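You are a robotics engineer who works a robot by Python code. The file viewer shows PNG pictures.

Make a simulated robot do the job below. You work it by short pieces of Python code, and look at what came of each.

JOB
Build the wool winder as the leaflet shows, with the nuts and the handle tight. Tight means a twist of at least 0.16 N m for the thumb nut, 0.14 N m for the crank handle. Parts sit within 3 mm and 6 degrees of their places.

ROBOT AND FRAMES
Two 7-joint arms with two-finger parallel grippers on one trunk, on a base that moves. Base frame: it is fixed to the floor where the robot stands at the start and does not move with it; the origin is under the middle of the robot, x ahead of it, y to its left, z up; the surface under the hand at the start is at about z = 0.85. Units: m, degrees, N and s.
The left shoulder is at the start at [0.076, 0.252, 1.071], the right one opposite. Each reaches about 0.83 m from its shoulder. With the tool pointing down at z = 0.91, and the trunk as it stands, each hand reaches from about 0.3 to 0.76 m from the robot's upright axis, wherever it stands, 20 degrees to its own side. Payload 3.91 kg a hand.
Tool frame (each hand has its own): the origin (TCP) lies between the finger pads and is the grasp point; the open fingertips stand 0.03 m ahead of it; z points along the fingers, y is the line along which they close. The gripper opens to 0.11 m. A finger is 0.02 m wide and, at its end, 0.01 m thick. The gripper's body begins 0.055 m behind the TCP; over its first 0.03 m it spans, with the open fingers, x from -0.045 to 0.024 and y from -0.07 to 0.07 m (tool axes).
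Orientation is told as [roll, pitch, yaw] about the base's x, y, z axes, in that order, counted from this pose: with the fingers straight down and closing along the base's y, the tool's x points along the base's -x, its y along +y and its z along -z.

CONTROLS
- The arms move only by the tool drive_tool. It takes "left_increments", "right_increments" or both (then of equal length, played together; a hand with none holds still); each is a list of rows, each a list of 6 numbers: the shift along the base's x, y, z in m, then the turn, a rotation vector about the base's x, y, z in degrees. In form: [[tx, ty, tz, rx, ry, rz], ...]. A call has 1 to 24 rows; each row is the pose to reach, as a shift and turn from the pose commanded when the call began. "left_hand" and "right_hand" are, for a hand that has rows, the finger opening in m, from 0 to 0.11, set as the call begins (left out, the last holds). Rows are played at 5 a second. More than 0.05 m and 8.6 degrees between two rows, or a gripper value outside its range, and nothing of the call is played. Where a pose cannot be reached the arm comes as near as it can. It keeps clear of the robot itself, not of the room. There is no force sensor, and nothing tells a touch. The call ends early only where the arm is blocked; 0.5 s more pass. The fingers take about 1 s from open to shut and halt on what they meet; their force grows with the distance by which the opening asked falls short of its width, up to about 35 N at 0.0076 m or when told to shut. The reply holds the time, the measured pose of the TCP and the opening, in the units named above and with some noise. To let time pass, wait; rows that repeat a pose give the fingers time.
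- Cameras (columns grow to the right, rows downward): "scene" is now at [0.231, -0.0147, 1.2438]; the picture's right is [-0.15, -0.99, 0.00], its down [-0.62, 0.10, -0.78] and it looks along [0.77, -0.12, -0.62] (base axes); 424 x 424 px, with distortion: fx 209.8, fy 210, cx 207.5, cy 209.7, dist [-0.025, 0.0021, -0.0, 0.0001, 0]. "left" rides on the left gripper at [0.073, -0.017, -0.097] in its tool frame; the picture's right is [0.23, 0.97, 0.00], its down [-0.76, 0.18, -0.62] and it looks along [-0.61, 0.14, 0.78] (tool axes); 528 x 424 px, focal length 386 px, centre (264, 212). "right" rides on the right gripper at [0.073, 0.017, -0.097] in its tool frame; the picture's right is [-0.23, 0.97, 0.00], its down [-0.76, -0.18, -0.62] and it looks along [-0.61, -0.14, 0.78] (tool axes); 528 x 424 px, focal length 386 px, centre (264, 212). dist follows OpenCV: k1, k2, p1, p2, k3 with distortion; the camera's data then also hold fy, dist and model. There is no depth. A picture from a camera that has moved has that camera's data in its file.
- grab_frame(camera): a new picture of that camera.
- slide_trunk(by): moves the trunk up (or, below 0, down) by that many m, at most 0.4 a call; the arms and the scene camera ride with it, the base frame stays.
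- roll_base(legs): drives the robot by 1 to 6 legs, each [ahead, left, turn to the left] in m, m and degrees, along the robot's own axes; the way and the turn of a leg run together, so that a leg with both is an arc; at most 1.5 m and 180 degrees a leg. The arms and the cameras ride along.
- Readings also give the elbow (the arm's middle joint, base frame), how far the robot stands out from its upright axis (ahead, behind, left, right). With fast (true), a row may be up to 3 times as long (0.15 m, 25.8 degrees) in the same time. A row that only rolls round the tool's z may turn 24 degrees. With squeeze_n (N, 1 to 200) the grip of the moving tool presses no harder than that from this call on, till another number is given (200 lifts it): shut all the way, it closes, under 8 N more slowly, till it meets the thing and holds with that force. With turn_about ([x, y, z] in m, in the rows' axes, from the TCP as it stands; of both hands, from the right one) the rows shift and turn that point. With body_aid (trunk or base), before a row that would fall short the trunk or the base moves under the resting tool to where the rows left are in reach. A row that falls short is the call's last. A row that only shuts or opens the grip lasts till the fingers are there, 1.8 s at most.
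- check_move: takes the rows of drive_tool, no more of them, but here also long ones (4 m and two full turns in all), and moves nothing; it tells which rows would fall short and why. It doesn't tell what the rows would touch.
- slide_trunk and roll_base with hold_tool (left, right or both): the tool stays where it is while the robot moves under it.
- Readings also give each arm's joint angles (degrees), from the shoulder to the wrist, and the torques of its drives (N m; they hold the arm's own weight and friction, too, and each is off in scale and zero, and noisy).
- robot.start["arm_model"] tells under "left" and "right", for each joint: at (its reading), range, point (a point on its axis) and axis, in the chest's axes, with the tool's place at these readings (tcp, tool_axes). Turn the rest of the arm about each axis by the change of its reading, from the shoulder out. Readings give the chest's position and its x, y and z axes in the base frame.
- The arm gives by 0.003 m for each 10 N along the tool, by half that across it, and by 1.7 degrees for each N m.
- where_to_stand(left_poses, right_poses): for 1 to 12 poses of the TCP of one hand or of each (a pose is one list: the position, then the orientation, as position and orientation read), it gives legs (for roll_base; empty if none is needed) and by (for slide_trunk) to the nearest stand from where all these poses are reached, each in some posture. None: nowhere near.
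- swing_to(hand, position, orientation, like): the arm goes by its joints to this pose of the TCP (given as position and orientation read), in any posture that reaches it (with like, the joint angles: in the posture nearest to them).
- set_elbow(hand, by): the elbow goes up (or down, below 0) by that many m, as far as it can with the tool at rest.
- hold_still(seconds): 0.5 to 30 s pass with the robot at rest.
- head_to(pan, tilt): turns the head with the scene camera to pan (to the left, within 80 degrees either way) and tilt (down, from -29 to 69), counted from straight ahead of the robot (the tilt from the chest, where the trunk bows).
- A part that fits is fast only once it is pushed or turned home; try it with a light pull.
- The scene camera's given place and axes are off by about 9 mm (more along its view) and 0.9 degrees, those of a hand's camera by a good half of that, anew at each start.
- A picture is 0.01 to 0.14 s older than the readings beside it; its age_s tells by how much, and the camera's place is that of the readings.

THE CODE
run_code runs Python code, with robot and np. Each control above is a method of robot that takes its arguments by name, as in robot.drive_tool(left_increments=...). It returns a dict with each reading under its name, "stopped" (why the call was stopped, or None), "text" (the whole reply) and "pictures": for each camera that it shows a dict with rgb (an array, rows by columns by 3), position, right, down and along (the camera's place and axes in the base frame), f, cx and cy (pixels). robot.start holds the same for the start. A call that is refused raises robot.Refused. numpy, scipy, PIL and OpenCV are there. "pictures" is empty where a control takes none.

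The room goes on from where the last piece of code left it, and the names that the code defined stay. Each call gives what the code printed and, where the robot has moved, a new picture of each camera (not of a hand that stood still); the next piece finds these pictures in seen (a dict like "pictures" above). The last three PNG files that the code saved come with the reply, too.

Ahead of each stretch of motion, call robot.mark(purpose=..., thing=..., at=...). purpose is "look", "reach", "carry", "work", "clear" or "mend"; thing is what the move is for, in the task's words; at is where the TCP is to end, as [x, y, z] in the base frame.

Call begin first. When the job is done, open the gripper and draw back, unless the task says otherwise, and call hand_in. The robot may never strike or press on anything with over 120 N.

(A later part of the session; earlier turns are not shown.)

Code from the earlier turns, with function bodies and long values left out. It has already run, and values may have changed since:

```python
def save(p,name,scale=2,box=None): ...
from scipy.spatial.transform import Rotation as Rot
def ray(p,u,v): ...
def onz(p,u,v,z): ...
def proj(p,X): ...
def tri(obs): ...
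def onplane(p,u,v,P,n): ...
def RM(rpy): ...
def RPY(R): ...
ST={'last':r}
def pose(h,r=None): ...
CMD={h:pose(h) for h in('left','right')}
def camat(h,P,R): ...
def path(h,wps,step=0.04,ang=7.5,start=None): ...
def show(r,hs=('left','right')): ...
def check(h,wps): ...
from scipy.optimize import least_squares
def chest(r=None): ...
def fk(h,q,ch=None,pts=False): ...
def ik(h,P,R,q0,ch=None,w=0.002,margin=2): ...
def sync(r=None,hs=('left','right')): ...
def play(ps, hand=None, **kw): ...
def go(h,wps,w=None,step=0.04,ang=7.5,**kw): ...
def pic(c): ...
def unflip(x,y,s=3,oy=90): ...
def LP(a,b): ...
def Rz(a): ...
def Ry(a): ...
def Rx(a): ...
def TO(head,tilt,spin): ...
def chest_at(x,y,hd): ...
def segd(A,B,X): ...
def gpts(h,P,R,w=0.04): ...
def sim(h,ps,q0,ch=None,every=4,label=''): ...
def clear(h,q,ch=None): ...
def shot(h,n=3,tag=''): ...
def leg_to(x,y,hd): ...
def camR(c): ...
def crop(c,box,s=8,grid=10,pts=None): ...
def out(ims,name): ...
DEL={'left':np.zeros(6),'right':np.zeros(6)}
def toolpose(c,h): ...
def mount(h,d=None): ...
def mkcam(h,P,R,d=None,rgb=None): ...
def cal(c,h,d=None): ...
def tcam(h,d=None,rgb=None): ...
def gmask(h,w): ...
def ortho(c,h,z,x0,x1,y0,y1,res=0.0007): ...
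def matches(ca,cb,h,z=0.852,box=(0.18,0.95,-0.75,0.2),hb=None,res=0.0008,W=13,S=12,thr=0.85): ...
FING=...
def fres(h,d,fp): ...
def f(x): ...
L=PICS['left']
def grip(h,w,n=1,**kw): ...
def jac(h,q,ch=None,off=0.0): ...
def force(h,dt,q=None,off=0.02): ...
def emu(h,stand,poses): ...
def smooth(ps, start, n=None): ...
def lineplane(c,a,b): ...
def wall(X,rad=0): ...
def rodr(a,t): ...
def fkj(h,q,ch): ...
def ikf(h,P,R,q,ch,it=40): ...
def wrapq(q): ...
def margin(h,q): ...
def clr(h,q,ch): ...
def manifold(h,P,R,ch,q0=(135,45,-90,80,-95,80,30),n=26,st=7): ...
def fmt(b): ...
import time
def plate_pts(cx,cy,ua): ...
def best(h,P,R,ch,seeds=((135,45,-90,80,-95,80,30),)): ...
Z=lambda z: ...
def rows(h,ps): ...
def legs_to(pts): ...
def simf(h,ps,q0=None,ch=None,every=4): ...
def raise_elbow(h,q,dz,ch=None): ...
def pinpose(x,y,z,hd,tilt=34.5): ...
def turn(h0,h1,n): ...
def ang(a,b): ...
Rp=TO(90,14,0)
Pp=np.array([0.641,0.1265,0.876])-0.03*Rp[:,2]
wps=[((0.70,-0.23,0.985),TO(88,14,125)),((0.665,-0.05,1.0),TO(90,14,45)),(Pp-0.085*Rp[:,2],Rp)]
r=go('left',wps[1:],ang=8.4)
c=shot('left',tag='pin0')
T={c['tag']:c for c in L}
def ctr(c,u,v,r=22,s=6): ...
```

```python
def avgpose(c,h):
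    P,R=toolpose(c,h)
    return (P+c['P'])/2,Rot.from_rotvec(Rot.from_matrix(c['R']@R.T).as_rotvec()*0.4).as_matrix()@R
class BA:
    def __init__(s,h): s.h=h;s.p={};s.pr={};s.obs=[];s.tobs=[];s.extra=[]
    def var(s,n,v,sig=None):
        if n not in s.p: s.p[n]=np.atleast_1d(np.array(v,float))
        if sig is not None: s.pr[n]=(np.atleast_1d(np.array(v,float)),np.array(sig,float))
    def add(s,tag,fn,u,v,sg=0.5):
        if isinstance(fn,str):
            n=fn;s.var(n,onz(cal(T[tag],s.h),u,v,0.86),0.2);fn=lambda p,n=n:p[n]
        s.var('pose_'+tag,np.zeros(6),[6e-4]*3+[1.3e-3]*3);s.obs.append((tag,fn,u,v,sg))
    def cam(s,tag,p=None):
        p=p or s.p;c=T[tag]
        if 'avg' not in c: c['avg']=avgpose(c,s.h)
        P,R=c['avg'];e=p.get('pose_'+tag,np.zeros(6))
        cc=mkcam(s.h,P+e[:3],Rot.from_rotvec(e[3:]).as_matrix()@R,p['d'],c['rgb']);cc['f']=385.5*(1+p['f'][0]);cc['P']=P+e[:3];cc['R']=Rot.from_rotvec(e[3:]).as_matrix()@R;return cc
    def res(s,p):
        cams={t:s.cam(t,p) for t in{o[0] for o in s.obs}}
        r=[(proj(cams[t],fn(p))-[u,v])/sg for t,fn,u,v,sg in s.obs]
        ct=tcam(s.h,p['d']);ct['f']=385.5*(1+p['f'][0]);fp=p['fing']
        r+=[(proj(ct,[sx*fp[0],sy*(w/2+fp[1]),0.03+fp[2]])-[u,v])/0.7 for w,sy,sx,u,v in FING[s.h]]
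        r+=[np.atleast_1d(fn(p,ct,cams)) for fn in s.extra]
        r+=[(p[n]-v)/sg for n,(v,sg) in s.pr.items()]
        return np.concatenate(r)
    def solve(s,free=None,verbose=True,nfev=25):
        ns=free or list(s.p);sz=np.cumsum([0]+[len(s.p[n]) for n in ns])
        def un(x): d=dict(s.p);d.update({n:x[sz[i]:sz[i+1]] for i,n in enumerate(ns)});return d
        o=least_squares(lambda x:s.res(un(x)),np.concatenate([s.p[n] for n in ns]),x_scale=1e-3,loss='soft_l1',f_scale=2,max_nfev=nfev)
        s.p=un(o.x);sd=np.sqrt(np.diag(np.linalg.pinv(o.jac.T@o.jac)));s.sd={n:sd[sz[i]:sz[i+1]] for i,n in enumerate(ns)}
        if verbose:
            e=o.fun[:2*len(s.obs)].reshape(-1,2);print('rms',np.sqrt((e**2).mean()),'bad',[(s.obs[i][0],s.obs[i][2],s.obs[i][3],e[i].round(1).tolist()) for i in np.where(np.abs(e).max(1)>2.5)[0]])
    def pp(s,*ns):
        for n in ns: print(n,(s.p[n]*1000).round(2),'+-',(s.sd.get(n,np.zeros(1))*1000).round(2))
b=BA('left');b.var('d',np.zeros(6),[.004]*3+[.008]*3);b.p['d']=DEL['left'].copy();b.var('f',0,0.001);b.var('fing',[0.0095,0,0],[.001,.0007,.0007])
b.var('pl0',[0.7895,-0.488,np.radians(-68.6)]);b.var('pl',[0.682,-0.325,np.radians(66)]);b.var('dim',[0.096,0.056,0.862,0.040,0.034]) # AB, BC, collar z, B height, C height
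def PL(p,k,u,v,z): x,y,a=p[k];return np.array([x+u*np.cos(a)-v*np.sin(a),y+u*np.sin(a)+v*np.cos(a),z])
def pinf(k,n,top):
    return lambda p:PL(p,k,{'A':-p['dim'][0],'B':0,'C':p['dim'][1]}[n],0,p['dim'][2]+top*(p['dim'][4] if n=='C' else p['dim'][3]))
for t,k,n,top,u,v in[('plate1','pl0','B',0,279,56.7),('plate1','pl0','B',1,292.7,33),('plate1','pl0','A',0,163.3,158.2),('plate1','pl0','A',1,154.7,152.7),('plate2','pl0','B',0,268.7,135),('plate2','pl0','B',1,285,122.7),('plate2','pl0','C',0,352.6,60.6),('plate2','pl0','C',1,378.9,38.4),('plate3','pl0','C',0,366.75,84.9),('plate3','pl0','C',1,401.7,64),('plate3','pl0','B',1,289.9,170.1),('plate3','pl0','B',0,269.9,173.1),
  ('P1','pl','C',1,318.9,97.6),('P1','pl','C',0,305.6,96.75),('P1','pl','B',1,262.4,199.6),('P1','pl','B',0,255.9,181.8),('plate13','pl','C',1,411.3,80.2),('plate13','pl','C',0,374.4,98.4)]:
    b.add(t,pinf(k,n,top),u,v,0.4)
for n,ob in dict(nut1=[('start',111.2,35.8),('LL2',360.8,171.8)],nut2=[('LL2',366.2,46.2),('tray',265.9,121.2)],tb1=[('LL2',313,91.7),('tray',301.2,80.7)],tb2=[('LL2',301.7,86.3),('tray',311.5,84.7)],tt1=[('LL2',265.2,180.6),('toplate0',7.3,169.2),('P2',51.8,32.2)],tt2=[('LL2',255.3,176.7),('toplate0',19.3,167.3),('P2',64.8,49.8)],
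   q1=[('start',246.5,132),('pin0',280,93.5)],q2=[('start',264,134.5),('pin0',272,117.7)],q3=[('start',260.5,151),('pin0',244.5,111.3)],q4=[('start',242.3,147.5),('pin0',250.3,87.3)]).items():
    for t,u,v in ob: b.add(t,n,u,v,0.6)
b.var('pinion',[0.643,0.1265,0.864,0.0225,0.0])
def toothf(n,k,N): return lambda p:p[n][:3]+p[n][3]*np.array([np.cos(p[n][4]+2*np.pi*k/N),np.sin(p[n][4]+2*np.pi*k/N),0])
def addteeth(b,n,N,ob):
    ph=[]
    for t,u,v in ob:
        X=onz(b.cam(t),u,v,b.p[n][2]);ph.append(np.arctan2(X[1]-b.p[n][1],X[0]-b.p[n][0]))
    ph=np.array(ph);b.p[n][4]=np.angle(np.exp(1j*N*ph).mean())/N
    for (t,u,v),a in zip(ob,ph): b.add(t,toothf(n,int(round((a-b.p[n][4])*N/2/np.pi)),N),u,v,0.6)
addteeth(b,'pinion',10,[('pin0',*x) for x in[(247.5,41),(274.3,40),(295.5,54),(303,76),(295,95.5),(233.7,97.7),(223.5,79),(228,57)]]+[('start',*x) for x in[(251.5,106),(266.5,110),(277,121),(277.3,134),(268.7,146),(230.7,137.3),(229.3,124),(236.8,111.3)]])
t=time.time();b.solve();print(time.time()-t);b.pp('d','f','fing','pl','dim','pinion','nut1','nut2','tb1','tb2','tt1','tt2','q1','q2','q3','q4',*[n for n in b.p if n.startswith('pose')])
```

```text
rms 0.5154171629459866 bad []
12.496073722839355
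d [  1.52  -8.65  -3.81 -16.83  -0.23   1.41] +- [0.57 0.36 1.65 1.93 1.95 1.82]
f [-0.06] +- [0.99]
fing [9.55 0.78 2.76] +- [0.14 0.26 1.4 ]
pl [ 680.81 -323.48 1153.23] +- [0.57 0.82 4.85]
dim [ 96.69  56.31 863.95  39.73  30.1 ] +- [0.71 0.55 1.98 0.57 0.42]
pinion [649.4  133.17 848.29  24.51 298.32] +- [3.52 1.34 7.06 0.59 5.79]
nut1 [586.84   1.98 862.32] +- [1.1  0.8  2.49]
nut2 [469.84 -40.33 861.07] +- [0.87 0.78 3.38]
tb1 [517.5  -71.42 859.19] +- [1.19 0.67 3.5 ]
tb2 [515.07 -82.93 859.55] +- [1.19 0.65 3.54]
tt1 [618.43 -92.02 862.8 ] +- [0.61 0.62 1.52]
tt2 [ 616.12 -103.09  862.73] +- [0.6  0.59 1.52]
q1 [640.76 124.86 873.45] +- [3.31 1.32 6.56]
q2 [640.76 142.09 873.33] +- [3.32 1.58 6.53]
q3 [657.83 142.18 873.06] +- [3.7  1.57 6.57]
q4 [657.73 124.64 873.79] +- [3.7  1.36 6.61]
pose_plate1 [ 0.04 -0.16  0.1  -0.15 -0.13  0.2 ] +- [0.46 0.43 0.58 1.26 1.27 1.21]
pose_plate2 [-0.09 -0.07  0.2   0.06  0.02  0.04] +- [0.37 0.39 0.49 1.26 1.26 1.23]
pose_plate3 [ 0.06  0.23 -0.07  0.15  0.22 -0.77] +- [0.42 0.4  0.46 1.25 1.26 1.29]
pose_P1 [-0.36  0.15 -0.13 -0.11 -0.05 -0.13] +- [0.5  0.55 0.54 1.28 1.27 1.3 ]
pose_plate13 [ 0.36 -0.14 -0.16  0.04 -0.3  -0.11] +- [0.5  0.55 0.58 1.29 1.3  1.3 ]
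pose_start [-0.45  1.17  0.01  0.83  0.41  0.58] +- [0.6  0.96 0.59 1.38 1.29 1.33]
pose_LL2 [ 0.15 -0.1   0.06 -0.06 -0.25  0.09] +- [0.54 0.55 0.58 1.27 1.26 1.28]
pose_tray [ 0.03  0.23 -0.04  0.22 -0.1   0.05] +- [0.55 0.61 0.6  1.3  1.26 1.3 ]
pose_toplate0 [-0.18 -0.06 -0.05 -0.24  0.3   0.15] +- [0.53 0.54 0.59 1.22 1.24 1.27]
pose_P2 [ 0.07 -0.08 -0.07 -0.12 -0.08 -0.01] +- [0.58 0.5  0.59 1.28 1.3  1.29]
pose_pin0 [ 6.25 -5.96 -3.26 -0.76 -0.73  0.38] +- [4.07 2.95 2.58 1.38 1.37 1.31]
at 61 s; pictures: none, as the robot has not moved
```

```python
for d in(np.zeros(6),DEL['left'],b.p['d']):
    c0=cal(T['start'],'left',d);c1=cal(T['pin0'],'left',d)
    print(d*1000,tri([(c0,253.3,141.2),(c1,261.7,102.4)]),tri([(c0,253.3,128),(c1,263.3,75.3)]))
    for z in(0.862,):
        print('  start',onz(c0,253.3,128,z),'dia',np.linalg.norm(onz(c0,229.3,124,z)-onz(c0,277.3,134,z)),np.linalg.norm(onz(c0,230.7,137.3,z)-onz(c0,277,121,z)),' pin0',onz(c1,263.3,75.3,z),np.linalg.norm(onz(c1,223.5,79,z)-onz(c1,303,76,z)),np.linalg.norm(onz(c1,228,57,z)-onz(c1,295,95.5,z)))
    print('  cone base',onz(cal(T['tray'],'left',d),131,23.5,0.858),onz(c1,445,58,0.858))
c1=cal(T['pin0'],'left');c0=cal(T['start'],'left')
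for c_,ob in((c1,[(247.5,41),(274.3,40),(295.5,54),(303,76),(295,95.5),(233.7,97.7),(223.5,79),(228,57)]),(c0,[(251.5,106),(266.5,110),(277,121),(277.3,134),(268.7,146),(230.7,137.3),(229.3,124),(236.8,111.3)])):
    X=np.array([onz(c_,*o,0.862)[:2] for o in ob]);s_=np.linalg.lstsq(np.c_[2*X,np.ones(8)],(X**2).sum(1),rcond=None)[0];print(s_[:2],np.linalg.norm(X-s_[:2],axis=1),np.degrees(np.arctan2(*(X-s_[:2]).T[::-1])).round(1))
```

```text
[0. 0. 0. 0. 0. 0.] (array([0.64  , 0.1317, 0.8883]), [0.0013, 0.0013]) (array([0.6403, 0.1314, 0.8632]), [0.0009, 0.0009])
  start [0.6416 0.1321 0.862 ] dia 0.04593883962450705 0.04673330644411044  pin0 [0.6396 0.1313 0.862 ] 0.046231334426501465 0.0454103863144411
  cone base [0.5393 0.1027 0.858 ] [0.5445 0.0981 0.858 ]
[ 2.2504 -6.2104 -6.4278 -3.9522 -4.084   8.8749] (array([0.644 , 0.1278, 0.8919]), [0.002, 0.002]) (array([0.6441, 0.1276, 0.8666]), [0.0023, 0.0023])
  start [0.6445 0.1264 0.862 ] dia 0.0469591199686065 0.047745420608404324  pin0 [0.645  0.1326 0.862 ] 0.04768571356355439 0.04695649745853429
  cone base [0.5392 0.11   0.858 ] [0.5464 0.0992 0.858 ]
[  1.5191  -8.6526  -3.8086 -16.8257  -0.2277   1.4098] (array([0.6435, 0.1302, 0.8875]), [0.0012, 0.0012]) (array([0.6435, 0.1302, 0.8618]), [0.0013, 0.0013])
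  start [0.6423 0.1292 0.862 ] dia 0.04661943572307778 0.04722258974116208  pin0 [0.6442 0.1312 0.862 ] 0.047021094939604616 0.046474375015600006
  cone base [0.5403 0.1052 0.858 ] [0.5465 0.0978 0.858 ]
[0.645  0.1337] [0.0237 0.0239 0.0239 0.0238 0.0235 0.0239 0.0239 0.0235] [ -56.7  -93.  -128.3 -164.5  160.5   52.    17.4  -19.2]
[0.6458 0.1267] [0.0235 0.0232 0.024  0.0236 0.0234 0.0237 0.0234 0.0237] [-164.1  160.2  123.6   90.5   52.1  -56.4  -91.  -127.9]
at 61 s; pictures: none, as the robot has not moved
```

```python
b.obs=b.obs[:-16];b.p['pose_pin0'][:]=0;b.p['pose_start'][:]=0
b.p['pinion']=np.array([0.644,0.1305,0.862,0.0235,0.])
for n in('q1','q2','q3','q4'):
    o=[x for x in b.obs if x[0]=='start' and getattr(x[1],'__defaults__',None)==(n,)][0];b.p[n]=onz(b.cam('start'),o[2],o[3],0.888)
addteeth(b,'pinion',10,[('pin0',*x) for x in[(247.5,41),(274.3,40),(295.5,54),(303,76),(295,95.5),(233.7,97.7),(223.5,79),(228,57)]]+[('start',*x) for x in[(251.5,106),(266.5,110),(277,121),(277.3,134),(268.7,146),(230.7,137.3),(229.3,124),(236.8,111.3)]])
t=time.time();b.solve();print(time.time()-t);b.pp('d','f','fing','pl','dim','pinion','nut1','nut2','tb1','tb2','tt1','tt2','q1','q2','q3','q4',*[n for n in b.p if n.startswith('pose')])
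```

```text
rms 0.43782330120204727 bad []
10.356380224227905
d [  1.63  -8.95  -6.56 -19.53   0.35   2.83] +- [0.55 0.35 1.03 1.8  1.71 1.81]
f [-0.07] +- [0.99]
fing [9.57 0.88 0.32] +- [0.14 0.25 0.67]
pl [ 681.14 -324.73 1152.73] +- [0.54 0.59 4.8 ]
dim [ 96.85  56.48 865.96  39.61  30.11] +- [0.7  0.53 1.8  0.57 0.42]
pinion [643.59 131.45 864.05  23.42 284.91] +- [0.56 0.72 1.37 0.18 5.54]
nut1 [586.65   2.03 865.65] +- [0.92 0.61 2.04]
nut2 [468.73 -40.85 867.15] +- [0.8  0.76 2.96]
tb1 [515.87 -71.78 865.31] +- [1.1  0.66 3.08]
tb2 [513.41 -83.19 865.76] +- [1.1  0.63 3.11]
tt1 [618.38 -91.86 864.61] +- [0.59 0.62 1.29]
tt2 [ 616.04 -102.94  864.56] +- [0.58 0.6  1.29]
q1 [635.37 123.36 888.34] +- [0.6  0.81 1.42]
q2 [635.39 139.85 888.18] +- [0.63 0.9  1.46]
q3 [651.67 139.83 887.99] +- [0.64 0.9  1.44]
q4 [651.56 123.01 888.84] +- [0.63 0.84 1.46]
pose_plate1 [ 0.03 -0.    0.03  0.   -0.18  0.4 ] +- [0.45 0.42 0.58 1.26 1.27 1.22]
pose_plate2 [-0.1  -0.1   0.27  0.06 -0.07  0.18] +- [0.37 0.38 0.5  1.26 1.26 1.23]
pose_plate3 [ 0.07  0.1  -0.03  0.21  0.19 -0.6 ] +- [0.41 0.39 0.46 1.26 1.26 1.26]
pose_P1 [-0.08 -0.03 -0.11 -0.27 -0.05  0.01] +- [0.46 0.54 0.54 1.29 1.27 1.3 ]
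pose_plate13 [ 0.08  0.03 -0.16  0.07 -0.26 -0.02] +- [0.46 0.54 0.57 1.29 1.3  1.29]
pose_start [ 0.14  0.54  0.15  0.58 -0.21 -0.02] +- [0.52 0.6  0.58 1.31 1.25 1.28]
pose_LL2 [-0.03 -0.16  0.01 -0.14  0.03 -0.19] +- [0.53 0.55 0.58 1.27 1.25 1.28]
pose_tray [ 0.23 -0.06  0.03 -0.09 -0.31  0.01] +- [0.56 0.6  0.6  1.29 1.27 1.3 ]
pose_toplate0 [ 0.05 -0.1  -0.04 -0.18 -0.05 -0.09] +- [0.52 0.54 0.59 1.21 1.23 1.26]
pose_P2 [ 0.01  0.25  0.1   0.2   0.03 -0.09] +- [0.58 0.5  0.59 1.28 1.3  1.29]
pose_pin0 [-0.41 -0.44 -0.26 -0.23  0.24  0.11] +- [0.6  0.59 0.59 1.3  1.3  1.29]
at 61 s; pictures: none, as the robot has not moved
```

```python
DEL['left']=b.p['d'].copy()
def look(tag,h='left',n=3,rs=True):
    c=shot(h,n,tag);T[tag]=c;c['avg']=avgpose(c,h);P,R=c['avg']
    print(tag,'at',P.round(4),'minus cmd mm',((P-CMD[h][0])*1000).round(1),'deg',Rot.from_matrix(R@CMD[h][1].T).as_rotvec(degrees=True).round(2),'w',c['w'])
    if rs: CMD[h]=(P,R)
    return c
def C_(tag,h='left'): return mkcam(h,*T[tag]['avg'],None,T[tag]['rgb'])
CMD['left']=T['pin0']['avg']
Rp=TO(90,14,0);Pp=np.array([0.6436,0.1315,0.881])-0.022*Rp[:,2];print(Pp,Pp+0.03*Rp[:,2])
r=go('left',[(Pp-0.035*Rp[:,2],Rp,0.03),(Pp,Rp,0.015)],w=0.032);show(r,['left']);print(clear('left',r['left_joint angles']))
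c=look('pin1')
out(crop(c,(200,70,370,220),6,10,proj(C_('pin1'),[b.p[n] for n in('q1','q2','q3','q4')]+[toothf('pinion',k,10)(b.p) for k in range(10)])),'a.png')
```

```text
[0.6436 0.1262 0.9023] [0.6436 0.1334 0.8732]
t 62.1 stopped None
left [0.6425, 0.1255, 0.9031] [-0.3, -13.7, 90.2] w 0.0325 q [150.5, 94.1, -111.4, 56.8, -109.3, 93.6, -95.8] tq [2.51, -9.67, 6.72, 1.7, 0.09, -0.19, 0.02] el [0.3415, 0.0273, 1.0637]
leaf 0.236 wall 0.029 table 0.099 E [0.339, 0.024, 1.063]
pin1 at [0.6423 0.1257 0.9034] minus cmd mm [-1.3 -0.5  1. ] deg [-0.35 -0.25  0.19] w 0.0325
at 62 s; pictures: scene, left, a.png
```

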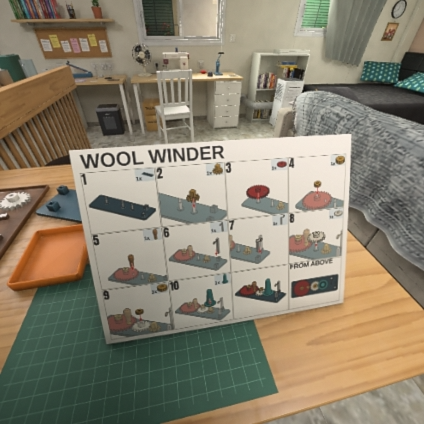

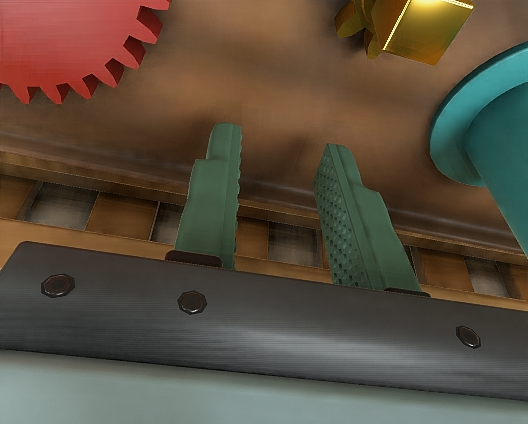

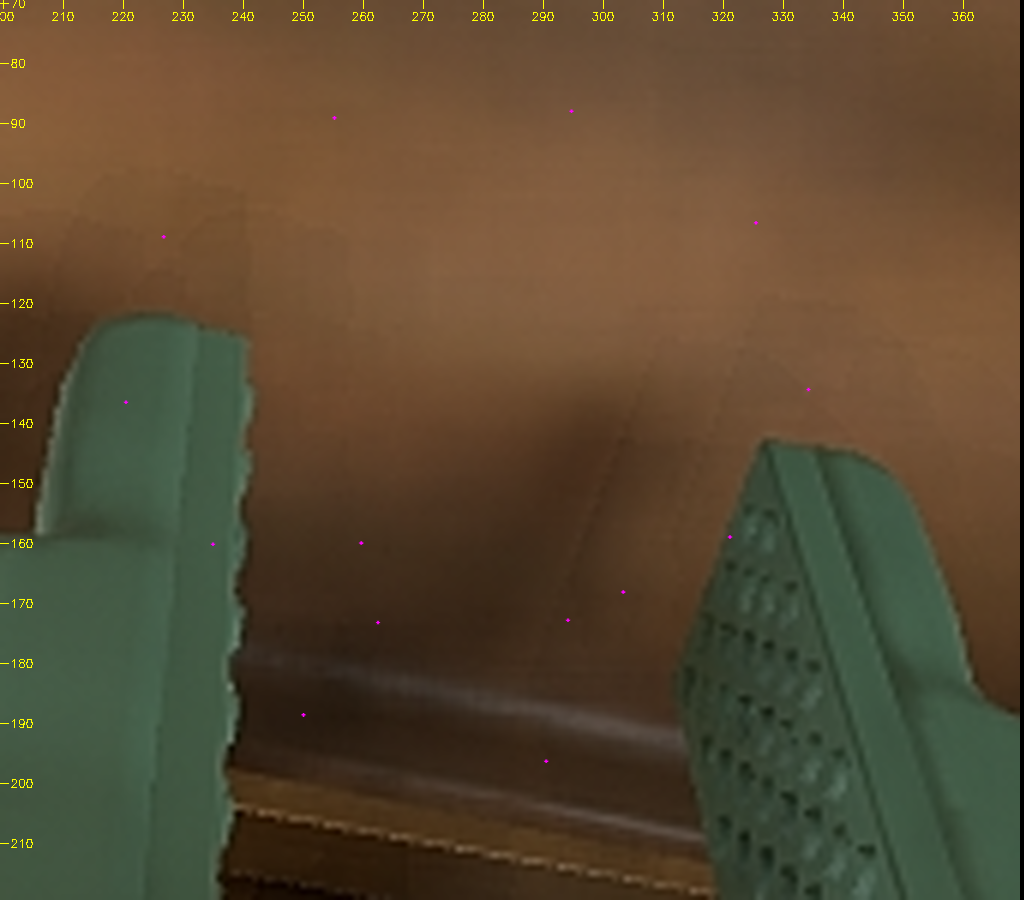

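```python
c1=C_('pin1')
out(crop(c1,(320,0,528,200),5,10),'a.png')
sq=[onz(c1,*p,0.888) for p in((383,50),(435,64),(474,8))];print(sq,np.linalg.norm(sq[0]-sq[1]),np.linalg.norm(sq[1]-sq[2]))
print('cone rim now',[onz(c1,*p,0.858) for p in((430,140),(470,72),(527,42),(460,181))])
c0=C_('pin0');print('cone rim before',[onz(c0,*p,0.858) for p in((372,80),(400,25),(460,2),(510,45),(400,119))])
print('red tips now',[onz(c1,*p,0.864) for p in((26,103),(59,103),(90,99),(114,87),(137,68),(155,42))])
print('red tips before',[onz(c0,*p,0.864) for p in((15,28),(40,41),(65,51),(88,55),(111,55),(133,50),(151,41),(167,28))])
print(r['text'])
```

```text
[array([0.6284, 0.0754, 0.888 ]), array([0.6129, 0.0756, 0.888 ]), array([0.6122, 0.0601, 0.888 ])] 0.01551585007347433 0.015526595652390176
cone rim now [array([0.5782, 0.1221, 0.858 ]), array([0.5822, 0.0897, 0.858 ]), array([0.571 , 0.0752, 0.858 ]), array([0.5505, 0.1413, 0.858 ])]
cone rim before [array([0.5789, 0.1218, 0.858 ]), array([0.5791, 0.0874, 0.858 ]), array([0.5556, 0.0695, 0.858 ]), array([0.5152, 0.0831, 0.858 ]), array([0.5483, 0.1443, 0.858 ])]
red tips now [array([0.7424, 0.1409, 0.864 ]), array([0.7296, 0.1375, 0.864 ]), array([0.7175, 0.1324, 0.864 ]), array([0.708 , 0.1245, 0.864 ]), array([0.6993, 0.1143, 0.864 ]), array([0.6931, 0.1028, 0.864 ])]
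red tips before [array([0.7807, 0.1356, 0.864 ]), array([0.769 , 0.1403, 0.864 ]), array([0.7563, 0.1432, 0.864 ]), array([0.7438, 0.1426, 0.864 ]), array([0.731 , 0.1394, 0.864 ]), array([0.7186, 0.1332, 0.864 ]), array([0.7087, 0.1253, 0.864 ]), array([0.7003, 0.1158, 0.864 ])]
clock: 62.1
left_position: [0.6425, 0.1255, 0.9031]
left_orientation: [-0.3, -13.7, 90.2]
left_width: 0.0325
left_joint angles: [150.5, 94.1, -111.4, 56.8, -109.3, 93.6, -95.8]
left_joint torques: [2.51, -9.67, 6.72, 1.7, 0.09, -0.19, 0.02]
left_elbow: [0.3415, 0.0273, 1.0637]
right_position: [0.026, -0.9658, 1.0517]
right_orientation: [-8.0, 13.7, 114.0]
right_width: 0.1098
right_joint angles: [123.9, 92.9, -56.6, 131.1, -76.8, 104.9, 72.8]
right_joint torques: [5.75, -1.09, 8.49, -1.45, -0.12, -0.09, 0.0]
right_elbow: [-0.284, -0.9673, 1.0868]
left joints allow a turn about the tool's z of: [70.0, -260.0]
trunk travel left (down, up): [-0.335, 0.18]
robot x, y, heading: [-0.0474, -0.4281, -32.0]
stands out: [0.397, 0.31, 0.871, 0.654]
chest position: [0.0046, -0.458, 1.0808]
chest axes: [[0.7202, -0.4532, -0.5254], [0.5326, 0.8464, 0.0], [0.4446, -0.2798, 0.8509]]
head pan, tilt: [19.9, 40.0]
at 62 s; pictures: a.png
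```

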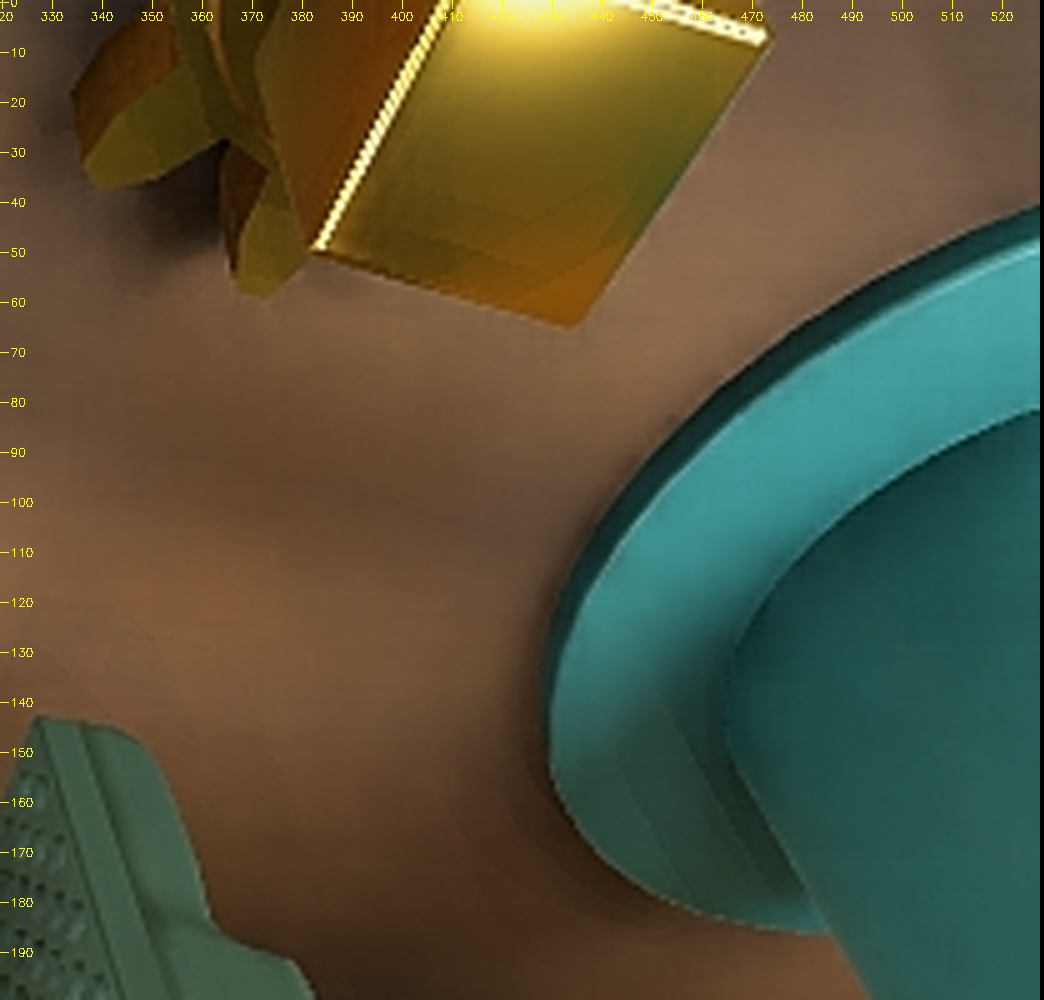

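```python
Pp=np.array([0.6205,0.0678,0.881])-0.022*Rp[:,2]
robot.mark(purpose="mend", thing="brass pinion", at=Pp.round(4).tolist())
P=CMD['left'][0]
r=go('left',[(P+[0,-0.008,0.028],Rp,0.015),(Pp-0.032*Rp[:,2],Rp,0.022)]);show(r,['left']);print(clear('left',r['left_joint angles']))
c=look('pin2')
out(crop(c,(200,40,370,190),6,10,proj(C_('pin2'),[[0.6205+sx*0.008,0.0678+sy*0.008,0.888] for sx in(1,-1) for sy in(1,-1)])),'a.png')
```

```text
t 63.7 stopped None
left [0.6209, 0.0539, 0.9325] [-0.1, -14.5, 89.7] w 0.0325 q [149.5, 98.3, -104.3, 77.7, -111.3, 104.4, -82.4] tq [2.5, -9.37, 7.55, 1.44, 0.12, -0.08, -0.02] el [0.3185, 0.0363, 1.0569]
leaf 0.236 wall 0.089 table 0.128 E [0.319, 0.036, 1.055]
pin2 at [0.6212 0.054  0.9328] minus cmd mm [ 0.7 -0.7 -0.6] deg [ 0.42 -0.03 -0.32] w 0.0325
at 64 s; pictures: scene, left, a.png
```

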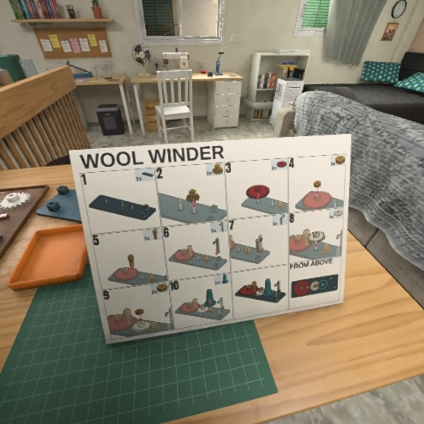

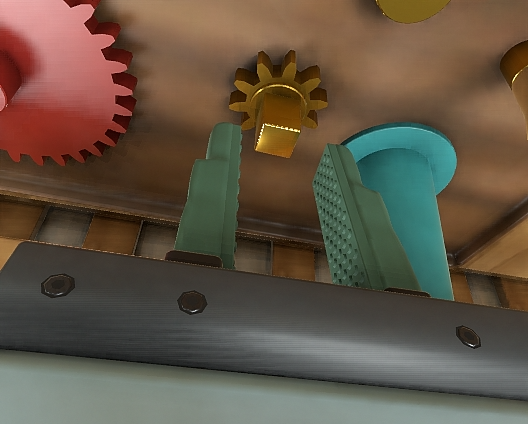

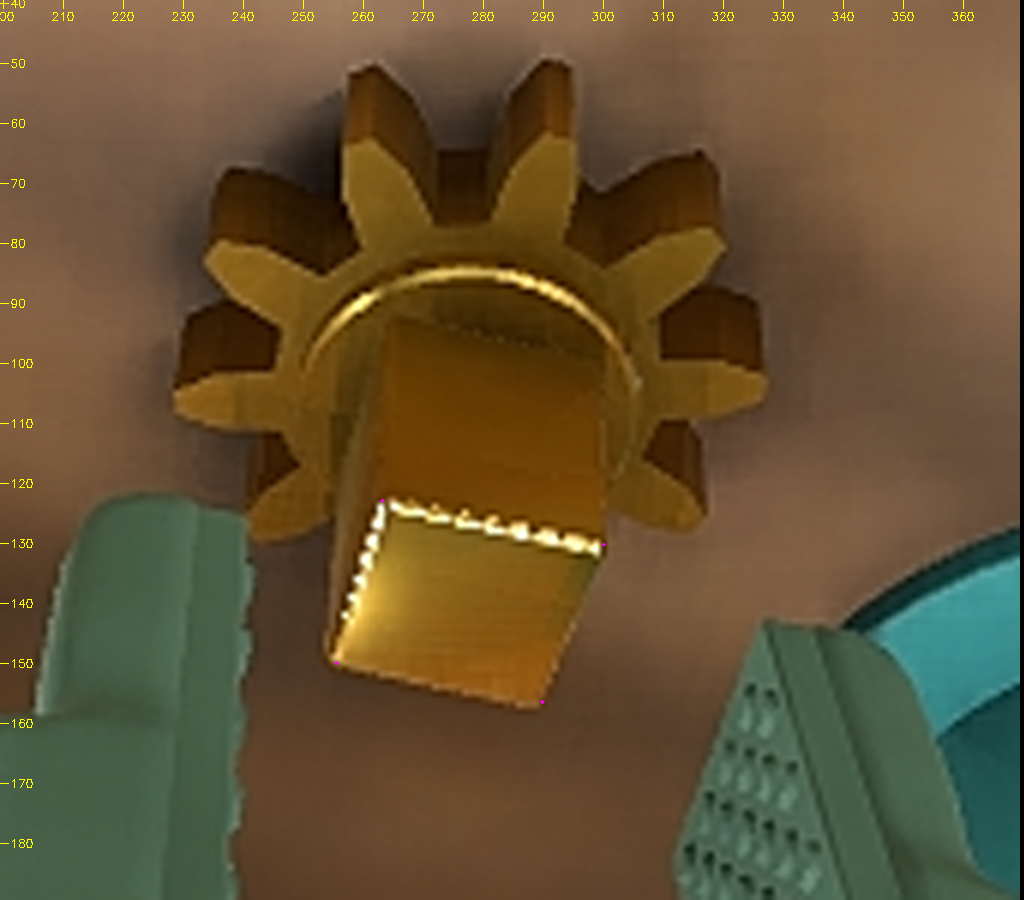

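```python
robot.mark(purpose="reach", thing="brass pinion", at=Pp.round(4).tolist())
r=go('left',[(Pp,Rp,0.012)],w=0.028)
c=look('pin3')
c3=C_('pin3');u_,v_=proj(c3,[0.6205,0.0678,0.888]);px=c['rgb'][int(v_)-4:int(v_)+5,int(u_)-4:int(u_)+5].mean((0,1));print(px)
if px[0]>1.8*px[2] and px[1]>1.5*px[2]:
    r=grip('left',0.0);show(r,['left']);c=look('pin4',rs=False)
pts=[[0.6205+sx*0.008,0.0678+sy*0.008,0.888] for sx in(1,-1) for sy in(1,-1)]
out([crop(L[-2],(205,70,355,220),5,10,proj(c3,pts)),crop(L[-1],(205,70,355,220),5,10)],'a.png')
```

```text
pin3 at [0.621  0.064  0.9018] minus cmd mm [ 0.5  1.6 -0.5] deg [-0.23  0.23 -0.3 ] w 0.0286
[127.679   84.037   17.8642]
t 65.4 stopped None
left [0.6205, 0.0646, 0.9019] [0.2, -13.7, 90.2] w 0.0164 q [146.7, 99.1, -106.7, 76.1, -109.4, 99.1, -82.3] tq [2.73, -8.05, 8.03, 1.34, 0.04, -0.14, 0.02] el [0.3157, 0.0402, 1.0517]
pin4 at [0.6208 0.0646 0.9026] minus cmd mm [-0.2  0.6  0.7] deg [ 0.03 -0.01  0.54] w 0.0164
at 65 s; pictures: scene, left, a.png
```

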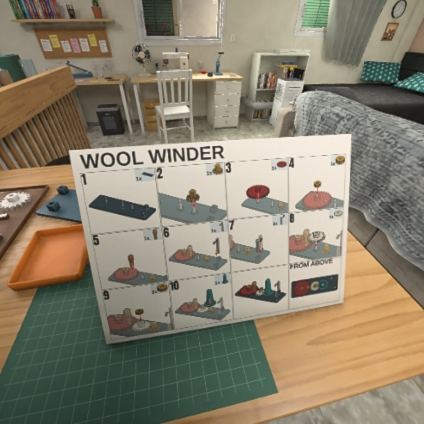

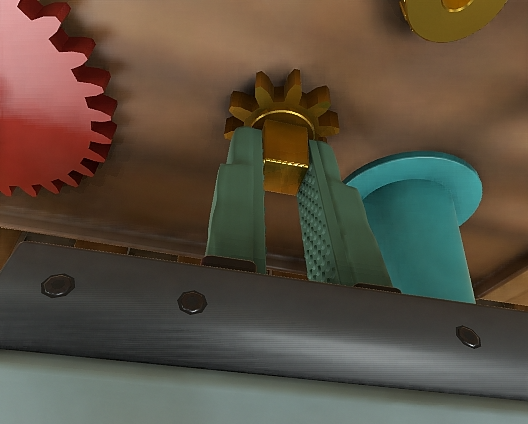

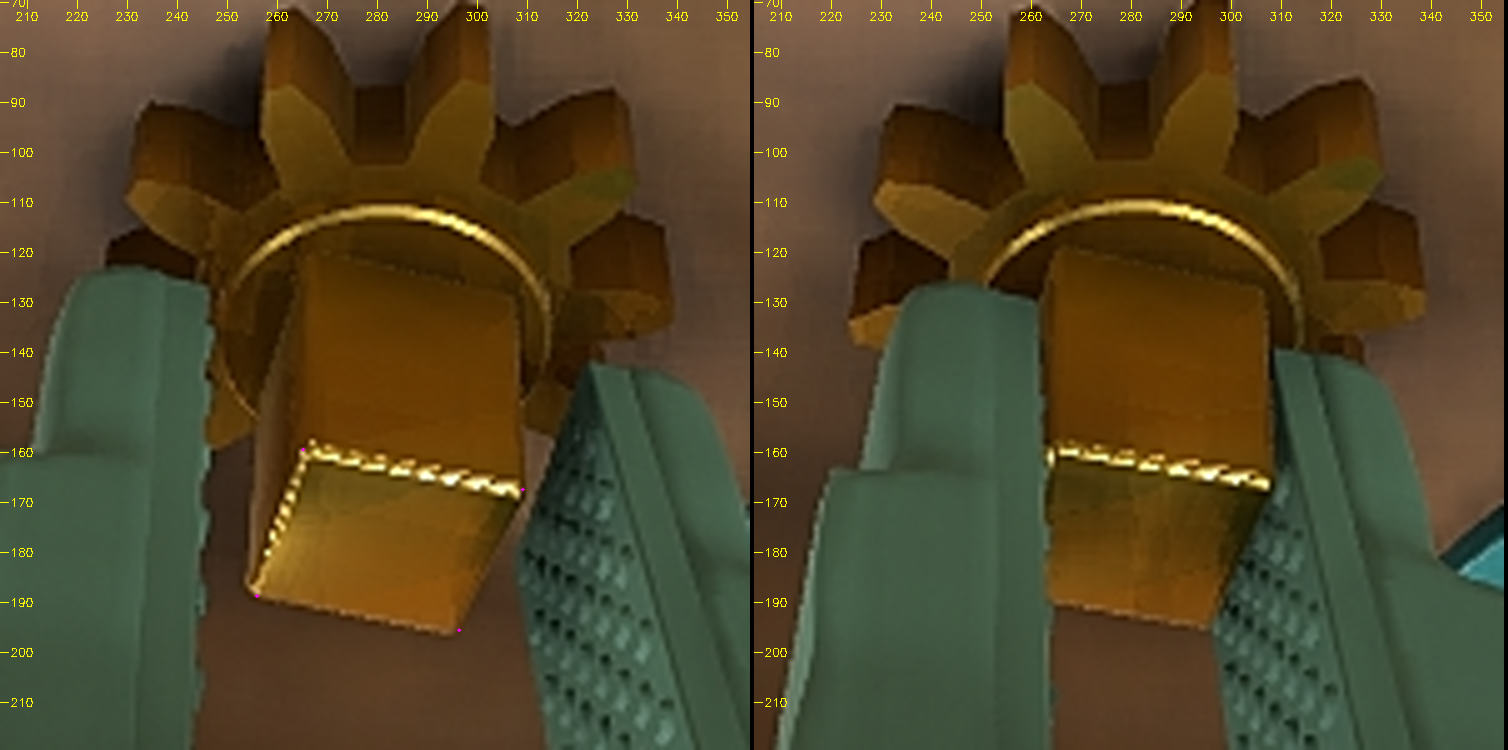

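```python
def fitpose(cam,pts3,uv,R_,P_,sig=(2e-3,2e-3,2e-3,.02,.02,.02),px=0.5):
    # rigid pose of a model, with priors, from pixel points
    pts3=np.array(pts3);uv=np.array(uv,float)
    def f(x): return np.r_[((proj(cam,P_+x[:3]+pts3@(Rot.from_rotvec(x[3:]).as_matrix()@R_).T)-uv)/px).ravel(),x/np.array(sig)]
    s=least_squares(f,np.zeros(6),x_scale=1e-3);print(' fit rms px',np.sqrt((s.fun[:-6]**2).mean())*px,'d',(s.x[:3]*1000).round(2),np.degrees(s.x[3:]).round(2))
    return P_+s.x[:3],Rot.from_rotvec(s.x[3:]).as_matrix()@R_
ph=np.radians(-56.0)
tooth=lambda k:[0.0234*np.cos(ph-k*np.pi/5),0.0234*np.sin(ph-k*np.pi/5),0.010]
mod=[tooth(-2),tooth(-1),tooth(0),tooth(1),tooth(2),tooth(3),[-0.008,-0.008,0.034],[0.008,-0.008,0.034],[-0.008,0.008,0.034]]
uv=[(223.3,134.7),(228.5,108.3),(257.3,87),(297.5,84.5),(330,103),(339,131),(308,167.3),(264,159),(296,195.7)]
c4=C_('pin4');Pq,Rq=fitpose(c4,mod,uv,np.eye(3),np.array([0.6205,0.0678,0.854]),sig=(2e-3,2e-3,7e-4,.005,.005,.05))
Pt,Rt=T['pin4']['avg'];HELD=(Rt.T@(Pq-Pt),Rt.T@Rq);print(HELD)
def hold_at(Pp_,Rp_): # tool pose that puts the held part at this pose
    R=Rp_@HELD[1].T;return np.array(Pp_)-R@HELD[0],R
pinC=pinf('pl','C',1)(b.p);print(pinC)
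tgt=hold_at(pinC+Z(0.022),Rz(-24));print(tgt[0],RPY(tgt[1]))
robot.mark(purpose="carry", thing="brass pinion", at=hold_at(pinC-Z(0.03),Rz(-24))[0].round(4).tolist())
P,R=CMD['left']
ps=path('left',[(P+Z(0.045),R,0.02),(P+[0.02,-0.06,0.075],R),(tgt[0]+[-0.005,0.04,0.012],tgt[1]),(tgt[0],tgt[1],0.02)])
simf('left',ps)
r=play({'left':ps});show(r,['left'])
c=look('pin5')
out(crop(c,(170,0,400,220),4,10,proj(C_('pin5'),[pinC,pinC-Z(0.030)])),'a.png')
```

```text
fit rms px 0.5344033436202312 d [ 0.6  -0.39  1.37] [-0.32 -0.25  1.55]
(array([ 0.0086, -0.0005,  0.0465]), array([[-0.0242, -0.9695, -0.244 ],
       [-0.9997,  0.0228,  0.0083],
       [-0.0025,  0.2441, -0.9697]]))
[ 0.7041 -0.2731  0.8961]
[ 0.7027 -0.2758  0.9653] [  0.4909 -14.1212  64.5718]
3 [0.631 0.034 0.962] [ 150   95 -101   76 -110  108  -82]  m 7 j6 leaf 0.236 wall 0.099 [0.336 0.026 1.067]
7 [ 0.665 -0.099  0.977] [ 147   82 -103   82 -102  107  -73]  m 8 j6 leaf 0.215 wall 0.142 [ 0.385 -0.015  1.095]
11 [ 0.698 -0.236  0.977] [ 143   66 -104   78  -96  102  -74]  m 13 j6 leaf 0.144 wall 0.219 [ 0.439 -0.089  1.121]
14 [ 0.703 -0.276  0.965] [ 140   61 -104   76  -95  100  -70]  m 15 j6 leaf 0.120 wall 0.246 [ 0.453 -0.116  1.123]
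t 69.0 stopped None
left [0.7019, -0.2745, 0.9665] [0.0, -14.2, 64.8] w 0.0164 q [137.8, 61.3, -100.2, 77.0, -96.8, 100.9, -69.6] tq [14.03, -4.12, 8.27, -0.52, -0.04, 0.02, -0.02] el [0.4552, -0.1117, 1.1138]
pin5 at [ 0.7024 -0.2756  0.9657] minus cmd mm [-0.4  0.3  0.5] deg [-0.1  -0.49  0.09] w 0.0164
at 69 s; pictures: scene, left, a.png
```

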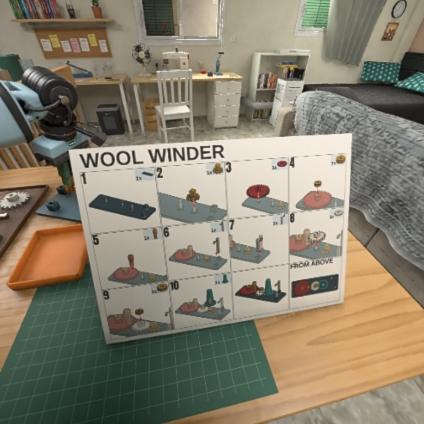

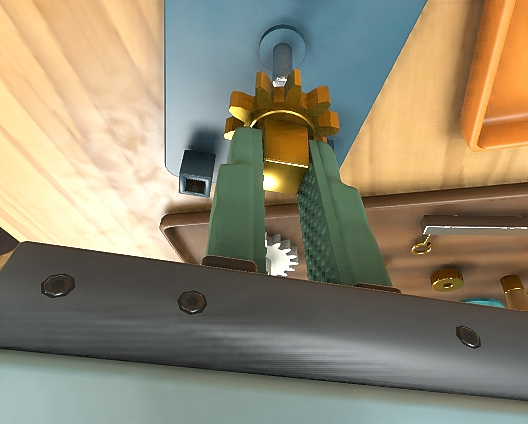

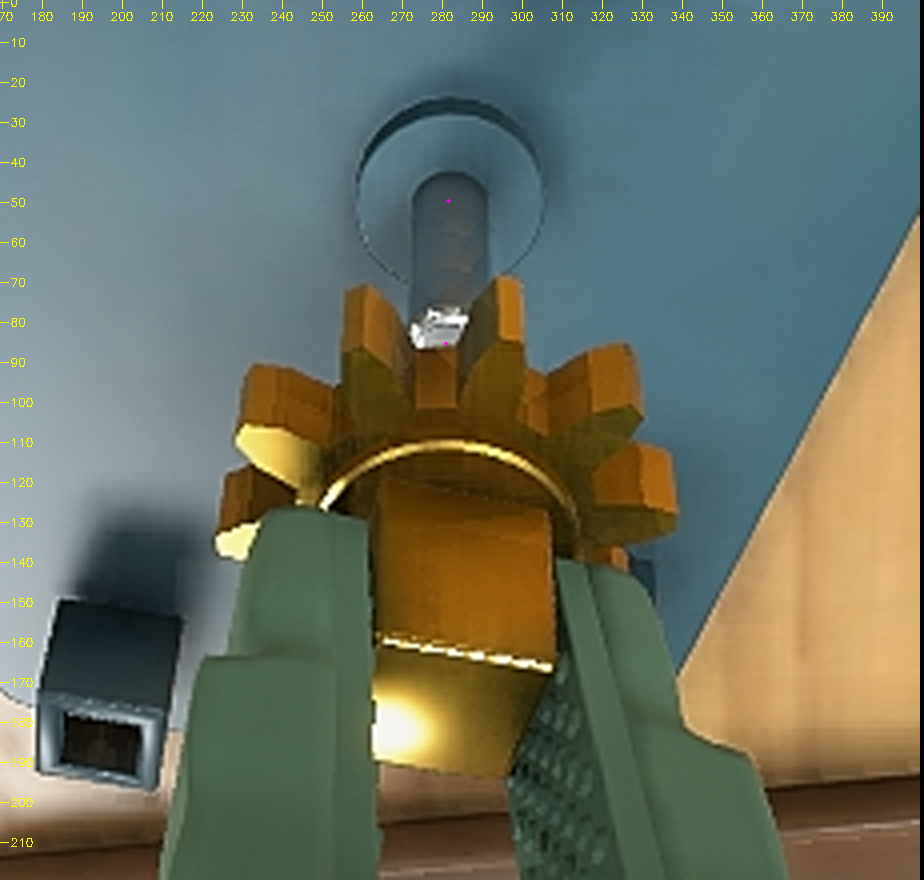

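```python
def tq(h='left'): return np.array(ST['last'][h+'_joint torques'])
c5=C_('pin5');obs=onz(c5,282.4,49.4,0.866);print(obs,pinC)
ax=np.r_[(obs[:2]*0.7+pinC[:2]*0.3),0]
tq0=tq()
w1=hold_at(ax+Z(0.900),Rz(-24));w2=hold_at(ax+Z(0.888),Rz(-24))
r=go('left',[(*w1,0.008),(*w2,0.003)]);show(r,['left'])
c=look('pin6',rs=False);print('F',force('left',tq()-tq0))
out(crop(c,(200,20,370,200),5,10,proj(C_('pin6'),[pinC-Z(0.030)])),'a.png')
```

```text
[ 0.7036 -0.2731  0.866 ] [ 0.7041 -0.2731  0.8961]
t 70.7 stopped None
left [0.702, -0.2755, 0.9342] [0.7, -14.2, 64.7] w 0.0164 q [134.5, 61.6, -100.6, 77.6, -97.3, 97.9, -68.6] tq [13.4, -3.58, 8.65, 0.15, 0.48, -0.38, -0.01] el [0.456, -0.1134, 1.1086]
pin6 at [ 0.7024 -0.2758  0.9346] minus cmd mm [-0.  -0.  -0.6] deg [0.16 0.14 0.24] w 0.0164
F [-0.1927 -2.1707 -1.8637]
at 71 s; pictures: scene, left, a.png
```

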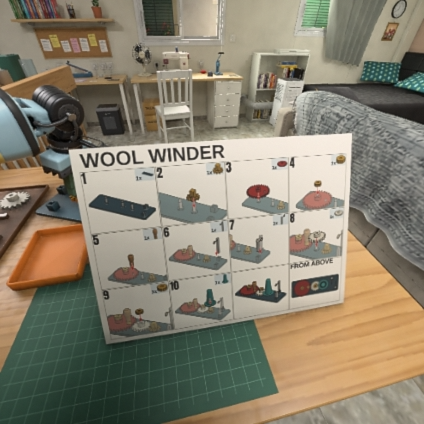

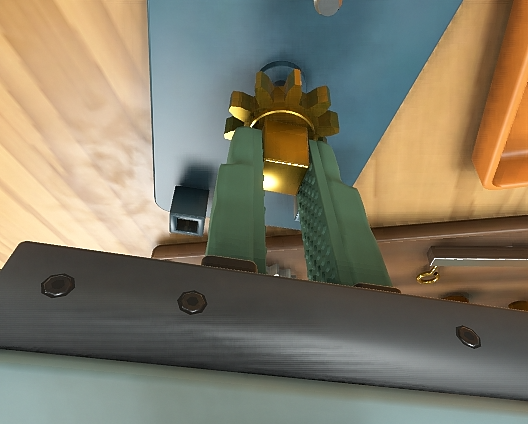

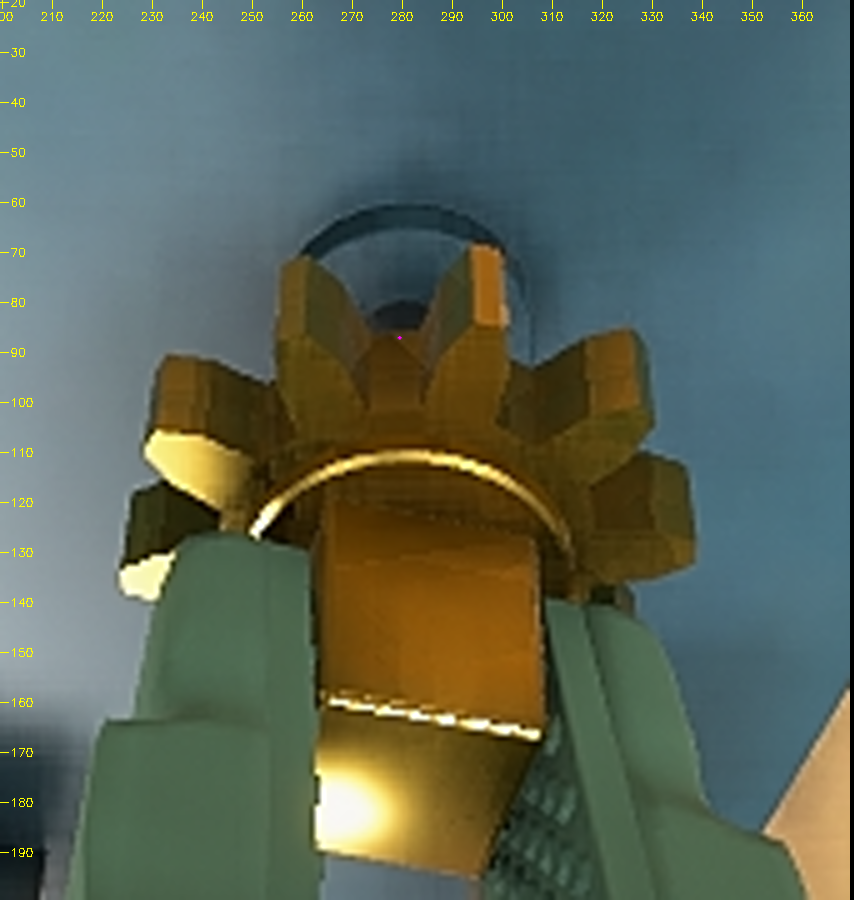

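```python
w1=hold_at(ax+Z(0.870),Rz(-24));w2=hold_at(ax+Z(0.862),Rz(-24))
r=go('left',[(*w1,0.006),(*w2,0.003)]);show(r,['left'])
c=look('pin7',rs=False);print('F',force('left',tq()-tq0))
P,R=c['avg'];print('part bottom',P+R@HELD[0])
out(crop(c,(200,20,370,200),5,10),'a.png')
```

```text
t 72.1 stopped None
left [0.7021, -0.2754, 0.9137] [0.4, -14.2, 64.8] w 0.0164 q [132.2, 62.0, -100.8, 78.0, -97.9, 95.3, -67.9] tq [9.0, -4.44, 7.0, 1.05, 1.05, -0.99, 0.06] el [0.4559, -0.1089, 1.1014]
pin7 at [ 0.7023 -0.2756  0.9136] minus cmd mm [-0.1  0.2  4.4] deg [ 0.03 -0.05  0.28] w 0.0164
F [  0.4659  -4.4432 -10.7492]
part bottom [ 0.7037 -0.2729  0.8664]
at 72 s; pictures: scene, left, a.png
```

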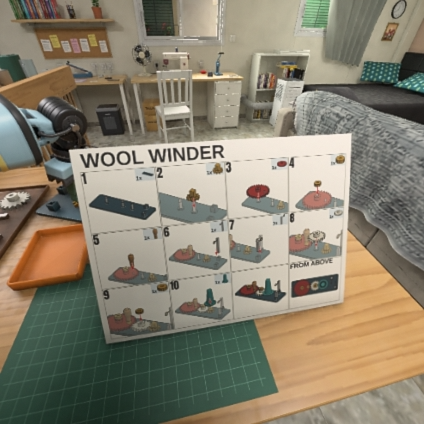

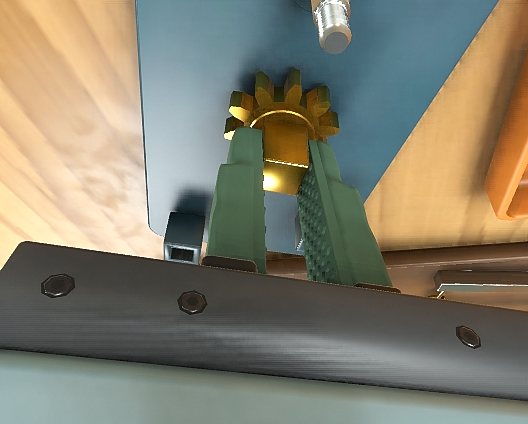

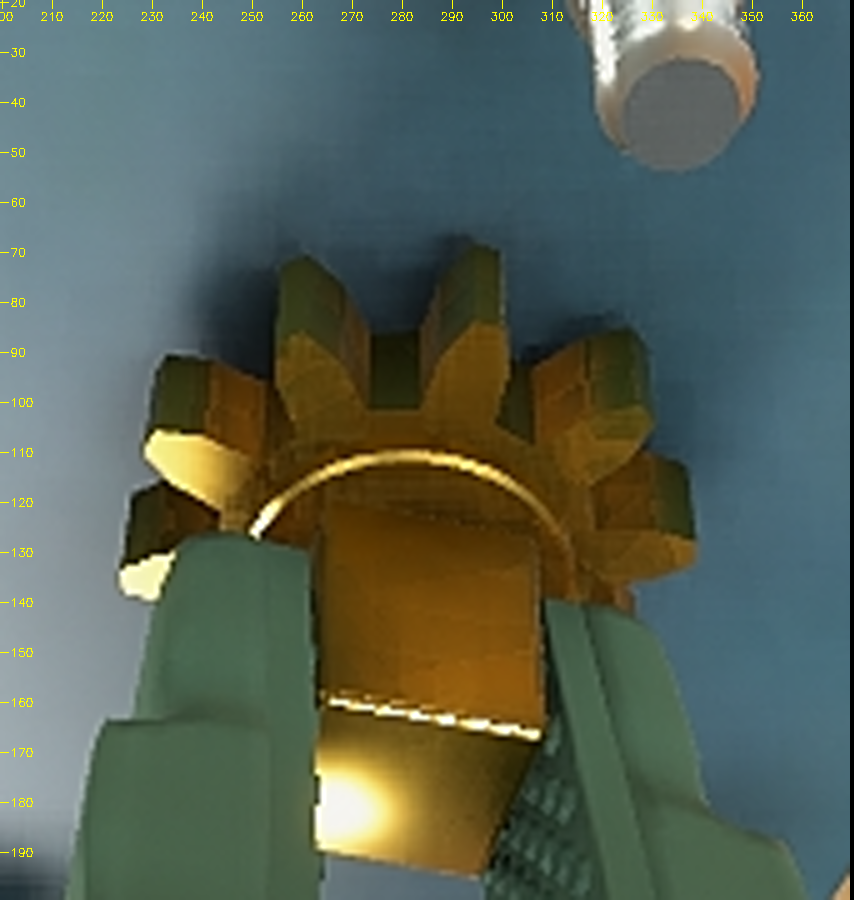

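```python
robot.mark(purpose="work", thing="brass pinion", at=hold_at(ax+Z(0.866),Rz(-24))[0].round(4).tolist())
r=go('left',[(*hold_at(ax+Z(0.856),Rz(-24)),0.003)])
c=look('pin8',rs=False);print('F',force('left',tq()-tq0));P,R=c['avg'];print('part bottom',P+R@HELD[0])
r=go('left',[(*hold_at(ax+Z(0.870),Rz(-24)),0.005)])
c=look('pin9',rs=False);print('F',force('left',tq()-tq0));P,R=c['avg'];print('part bottom',P+R@HELD[0])
out([crop(T[t],(220,10,370,180),3,10) for t in('pin7','pin8','pin9')],'a.png')
```

```text
pin8 at [ 0.7018 -0.2758  0.9138] minus cmd mm [-0.6  0.  10.6] deg [-0.01 -0.25  0.33] w 0.0164
F [  0.4827  -6.9008 -22.1914]
part bottom [ 0.7034 -0.2731  0.8666]
pin9 at [ 0.7029 -0.275   0.9165] minus cmd mm [ 0.4  0.9 -0.7] deg [0.13 0.2  0.25] w 0.0164
F [ 0.0097 -2.646   0.2306]
part bottom [ 0.704  -0.2721  0.8693]
at 74 s; pictures: scene, a.png
```

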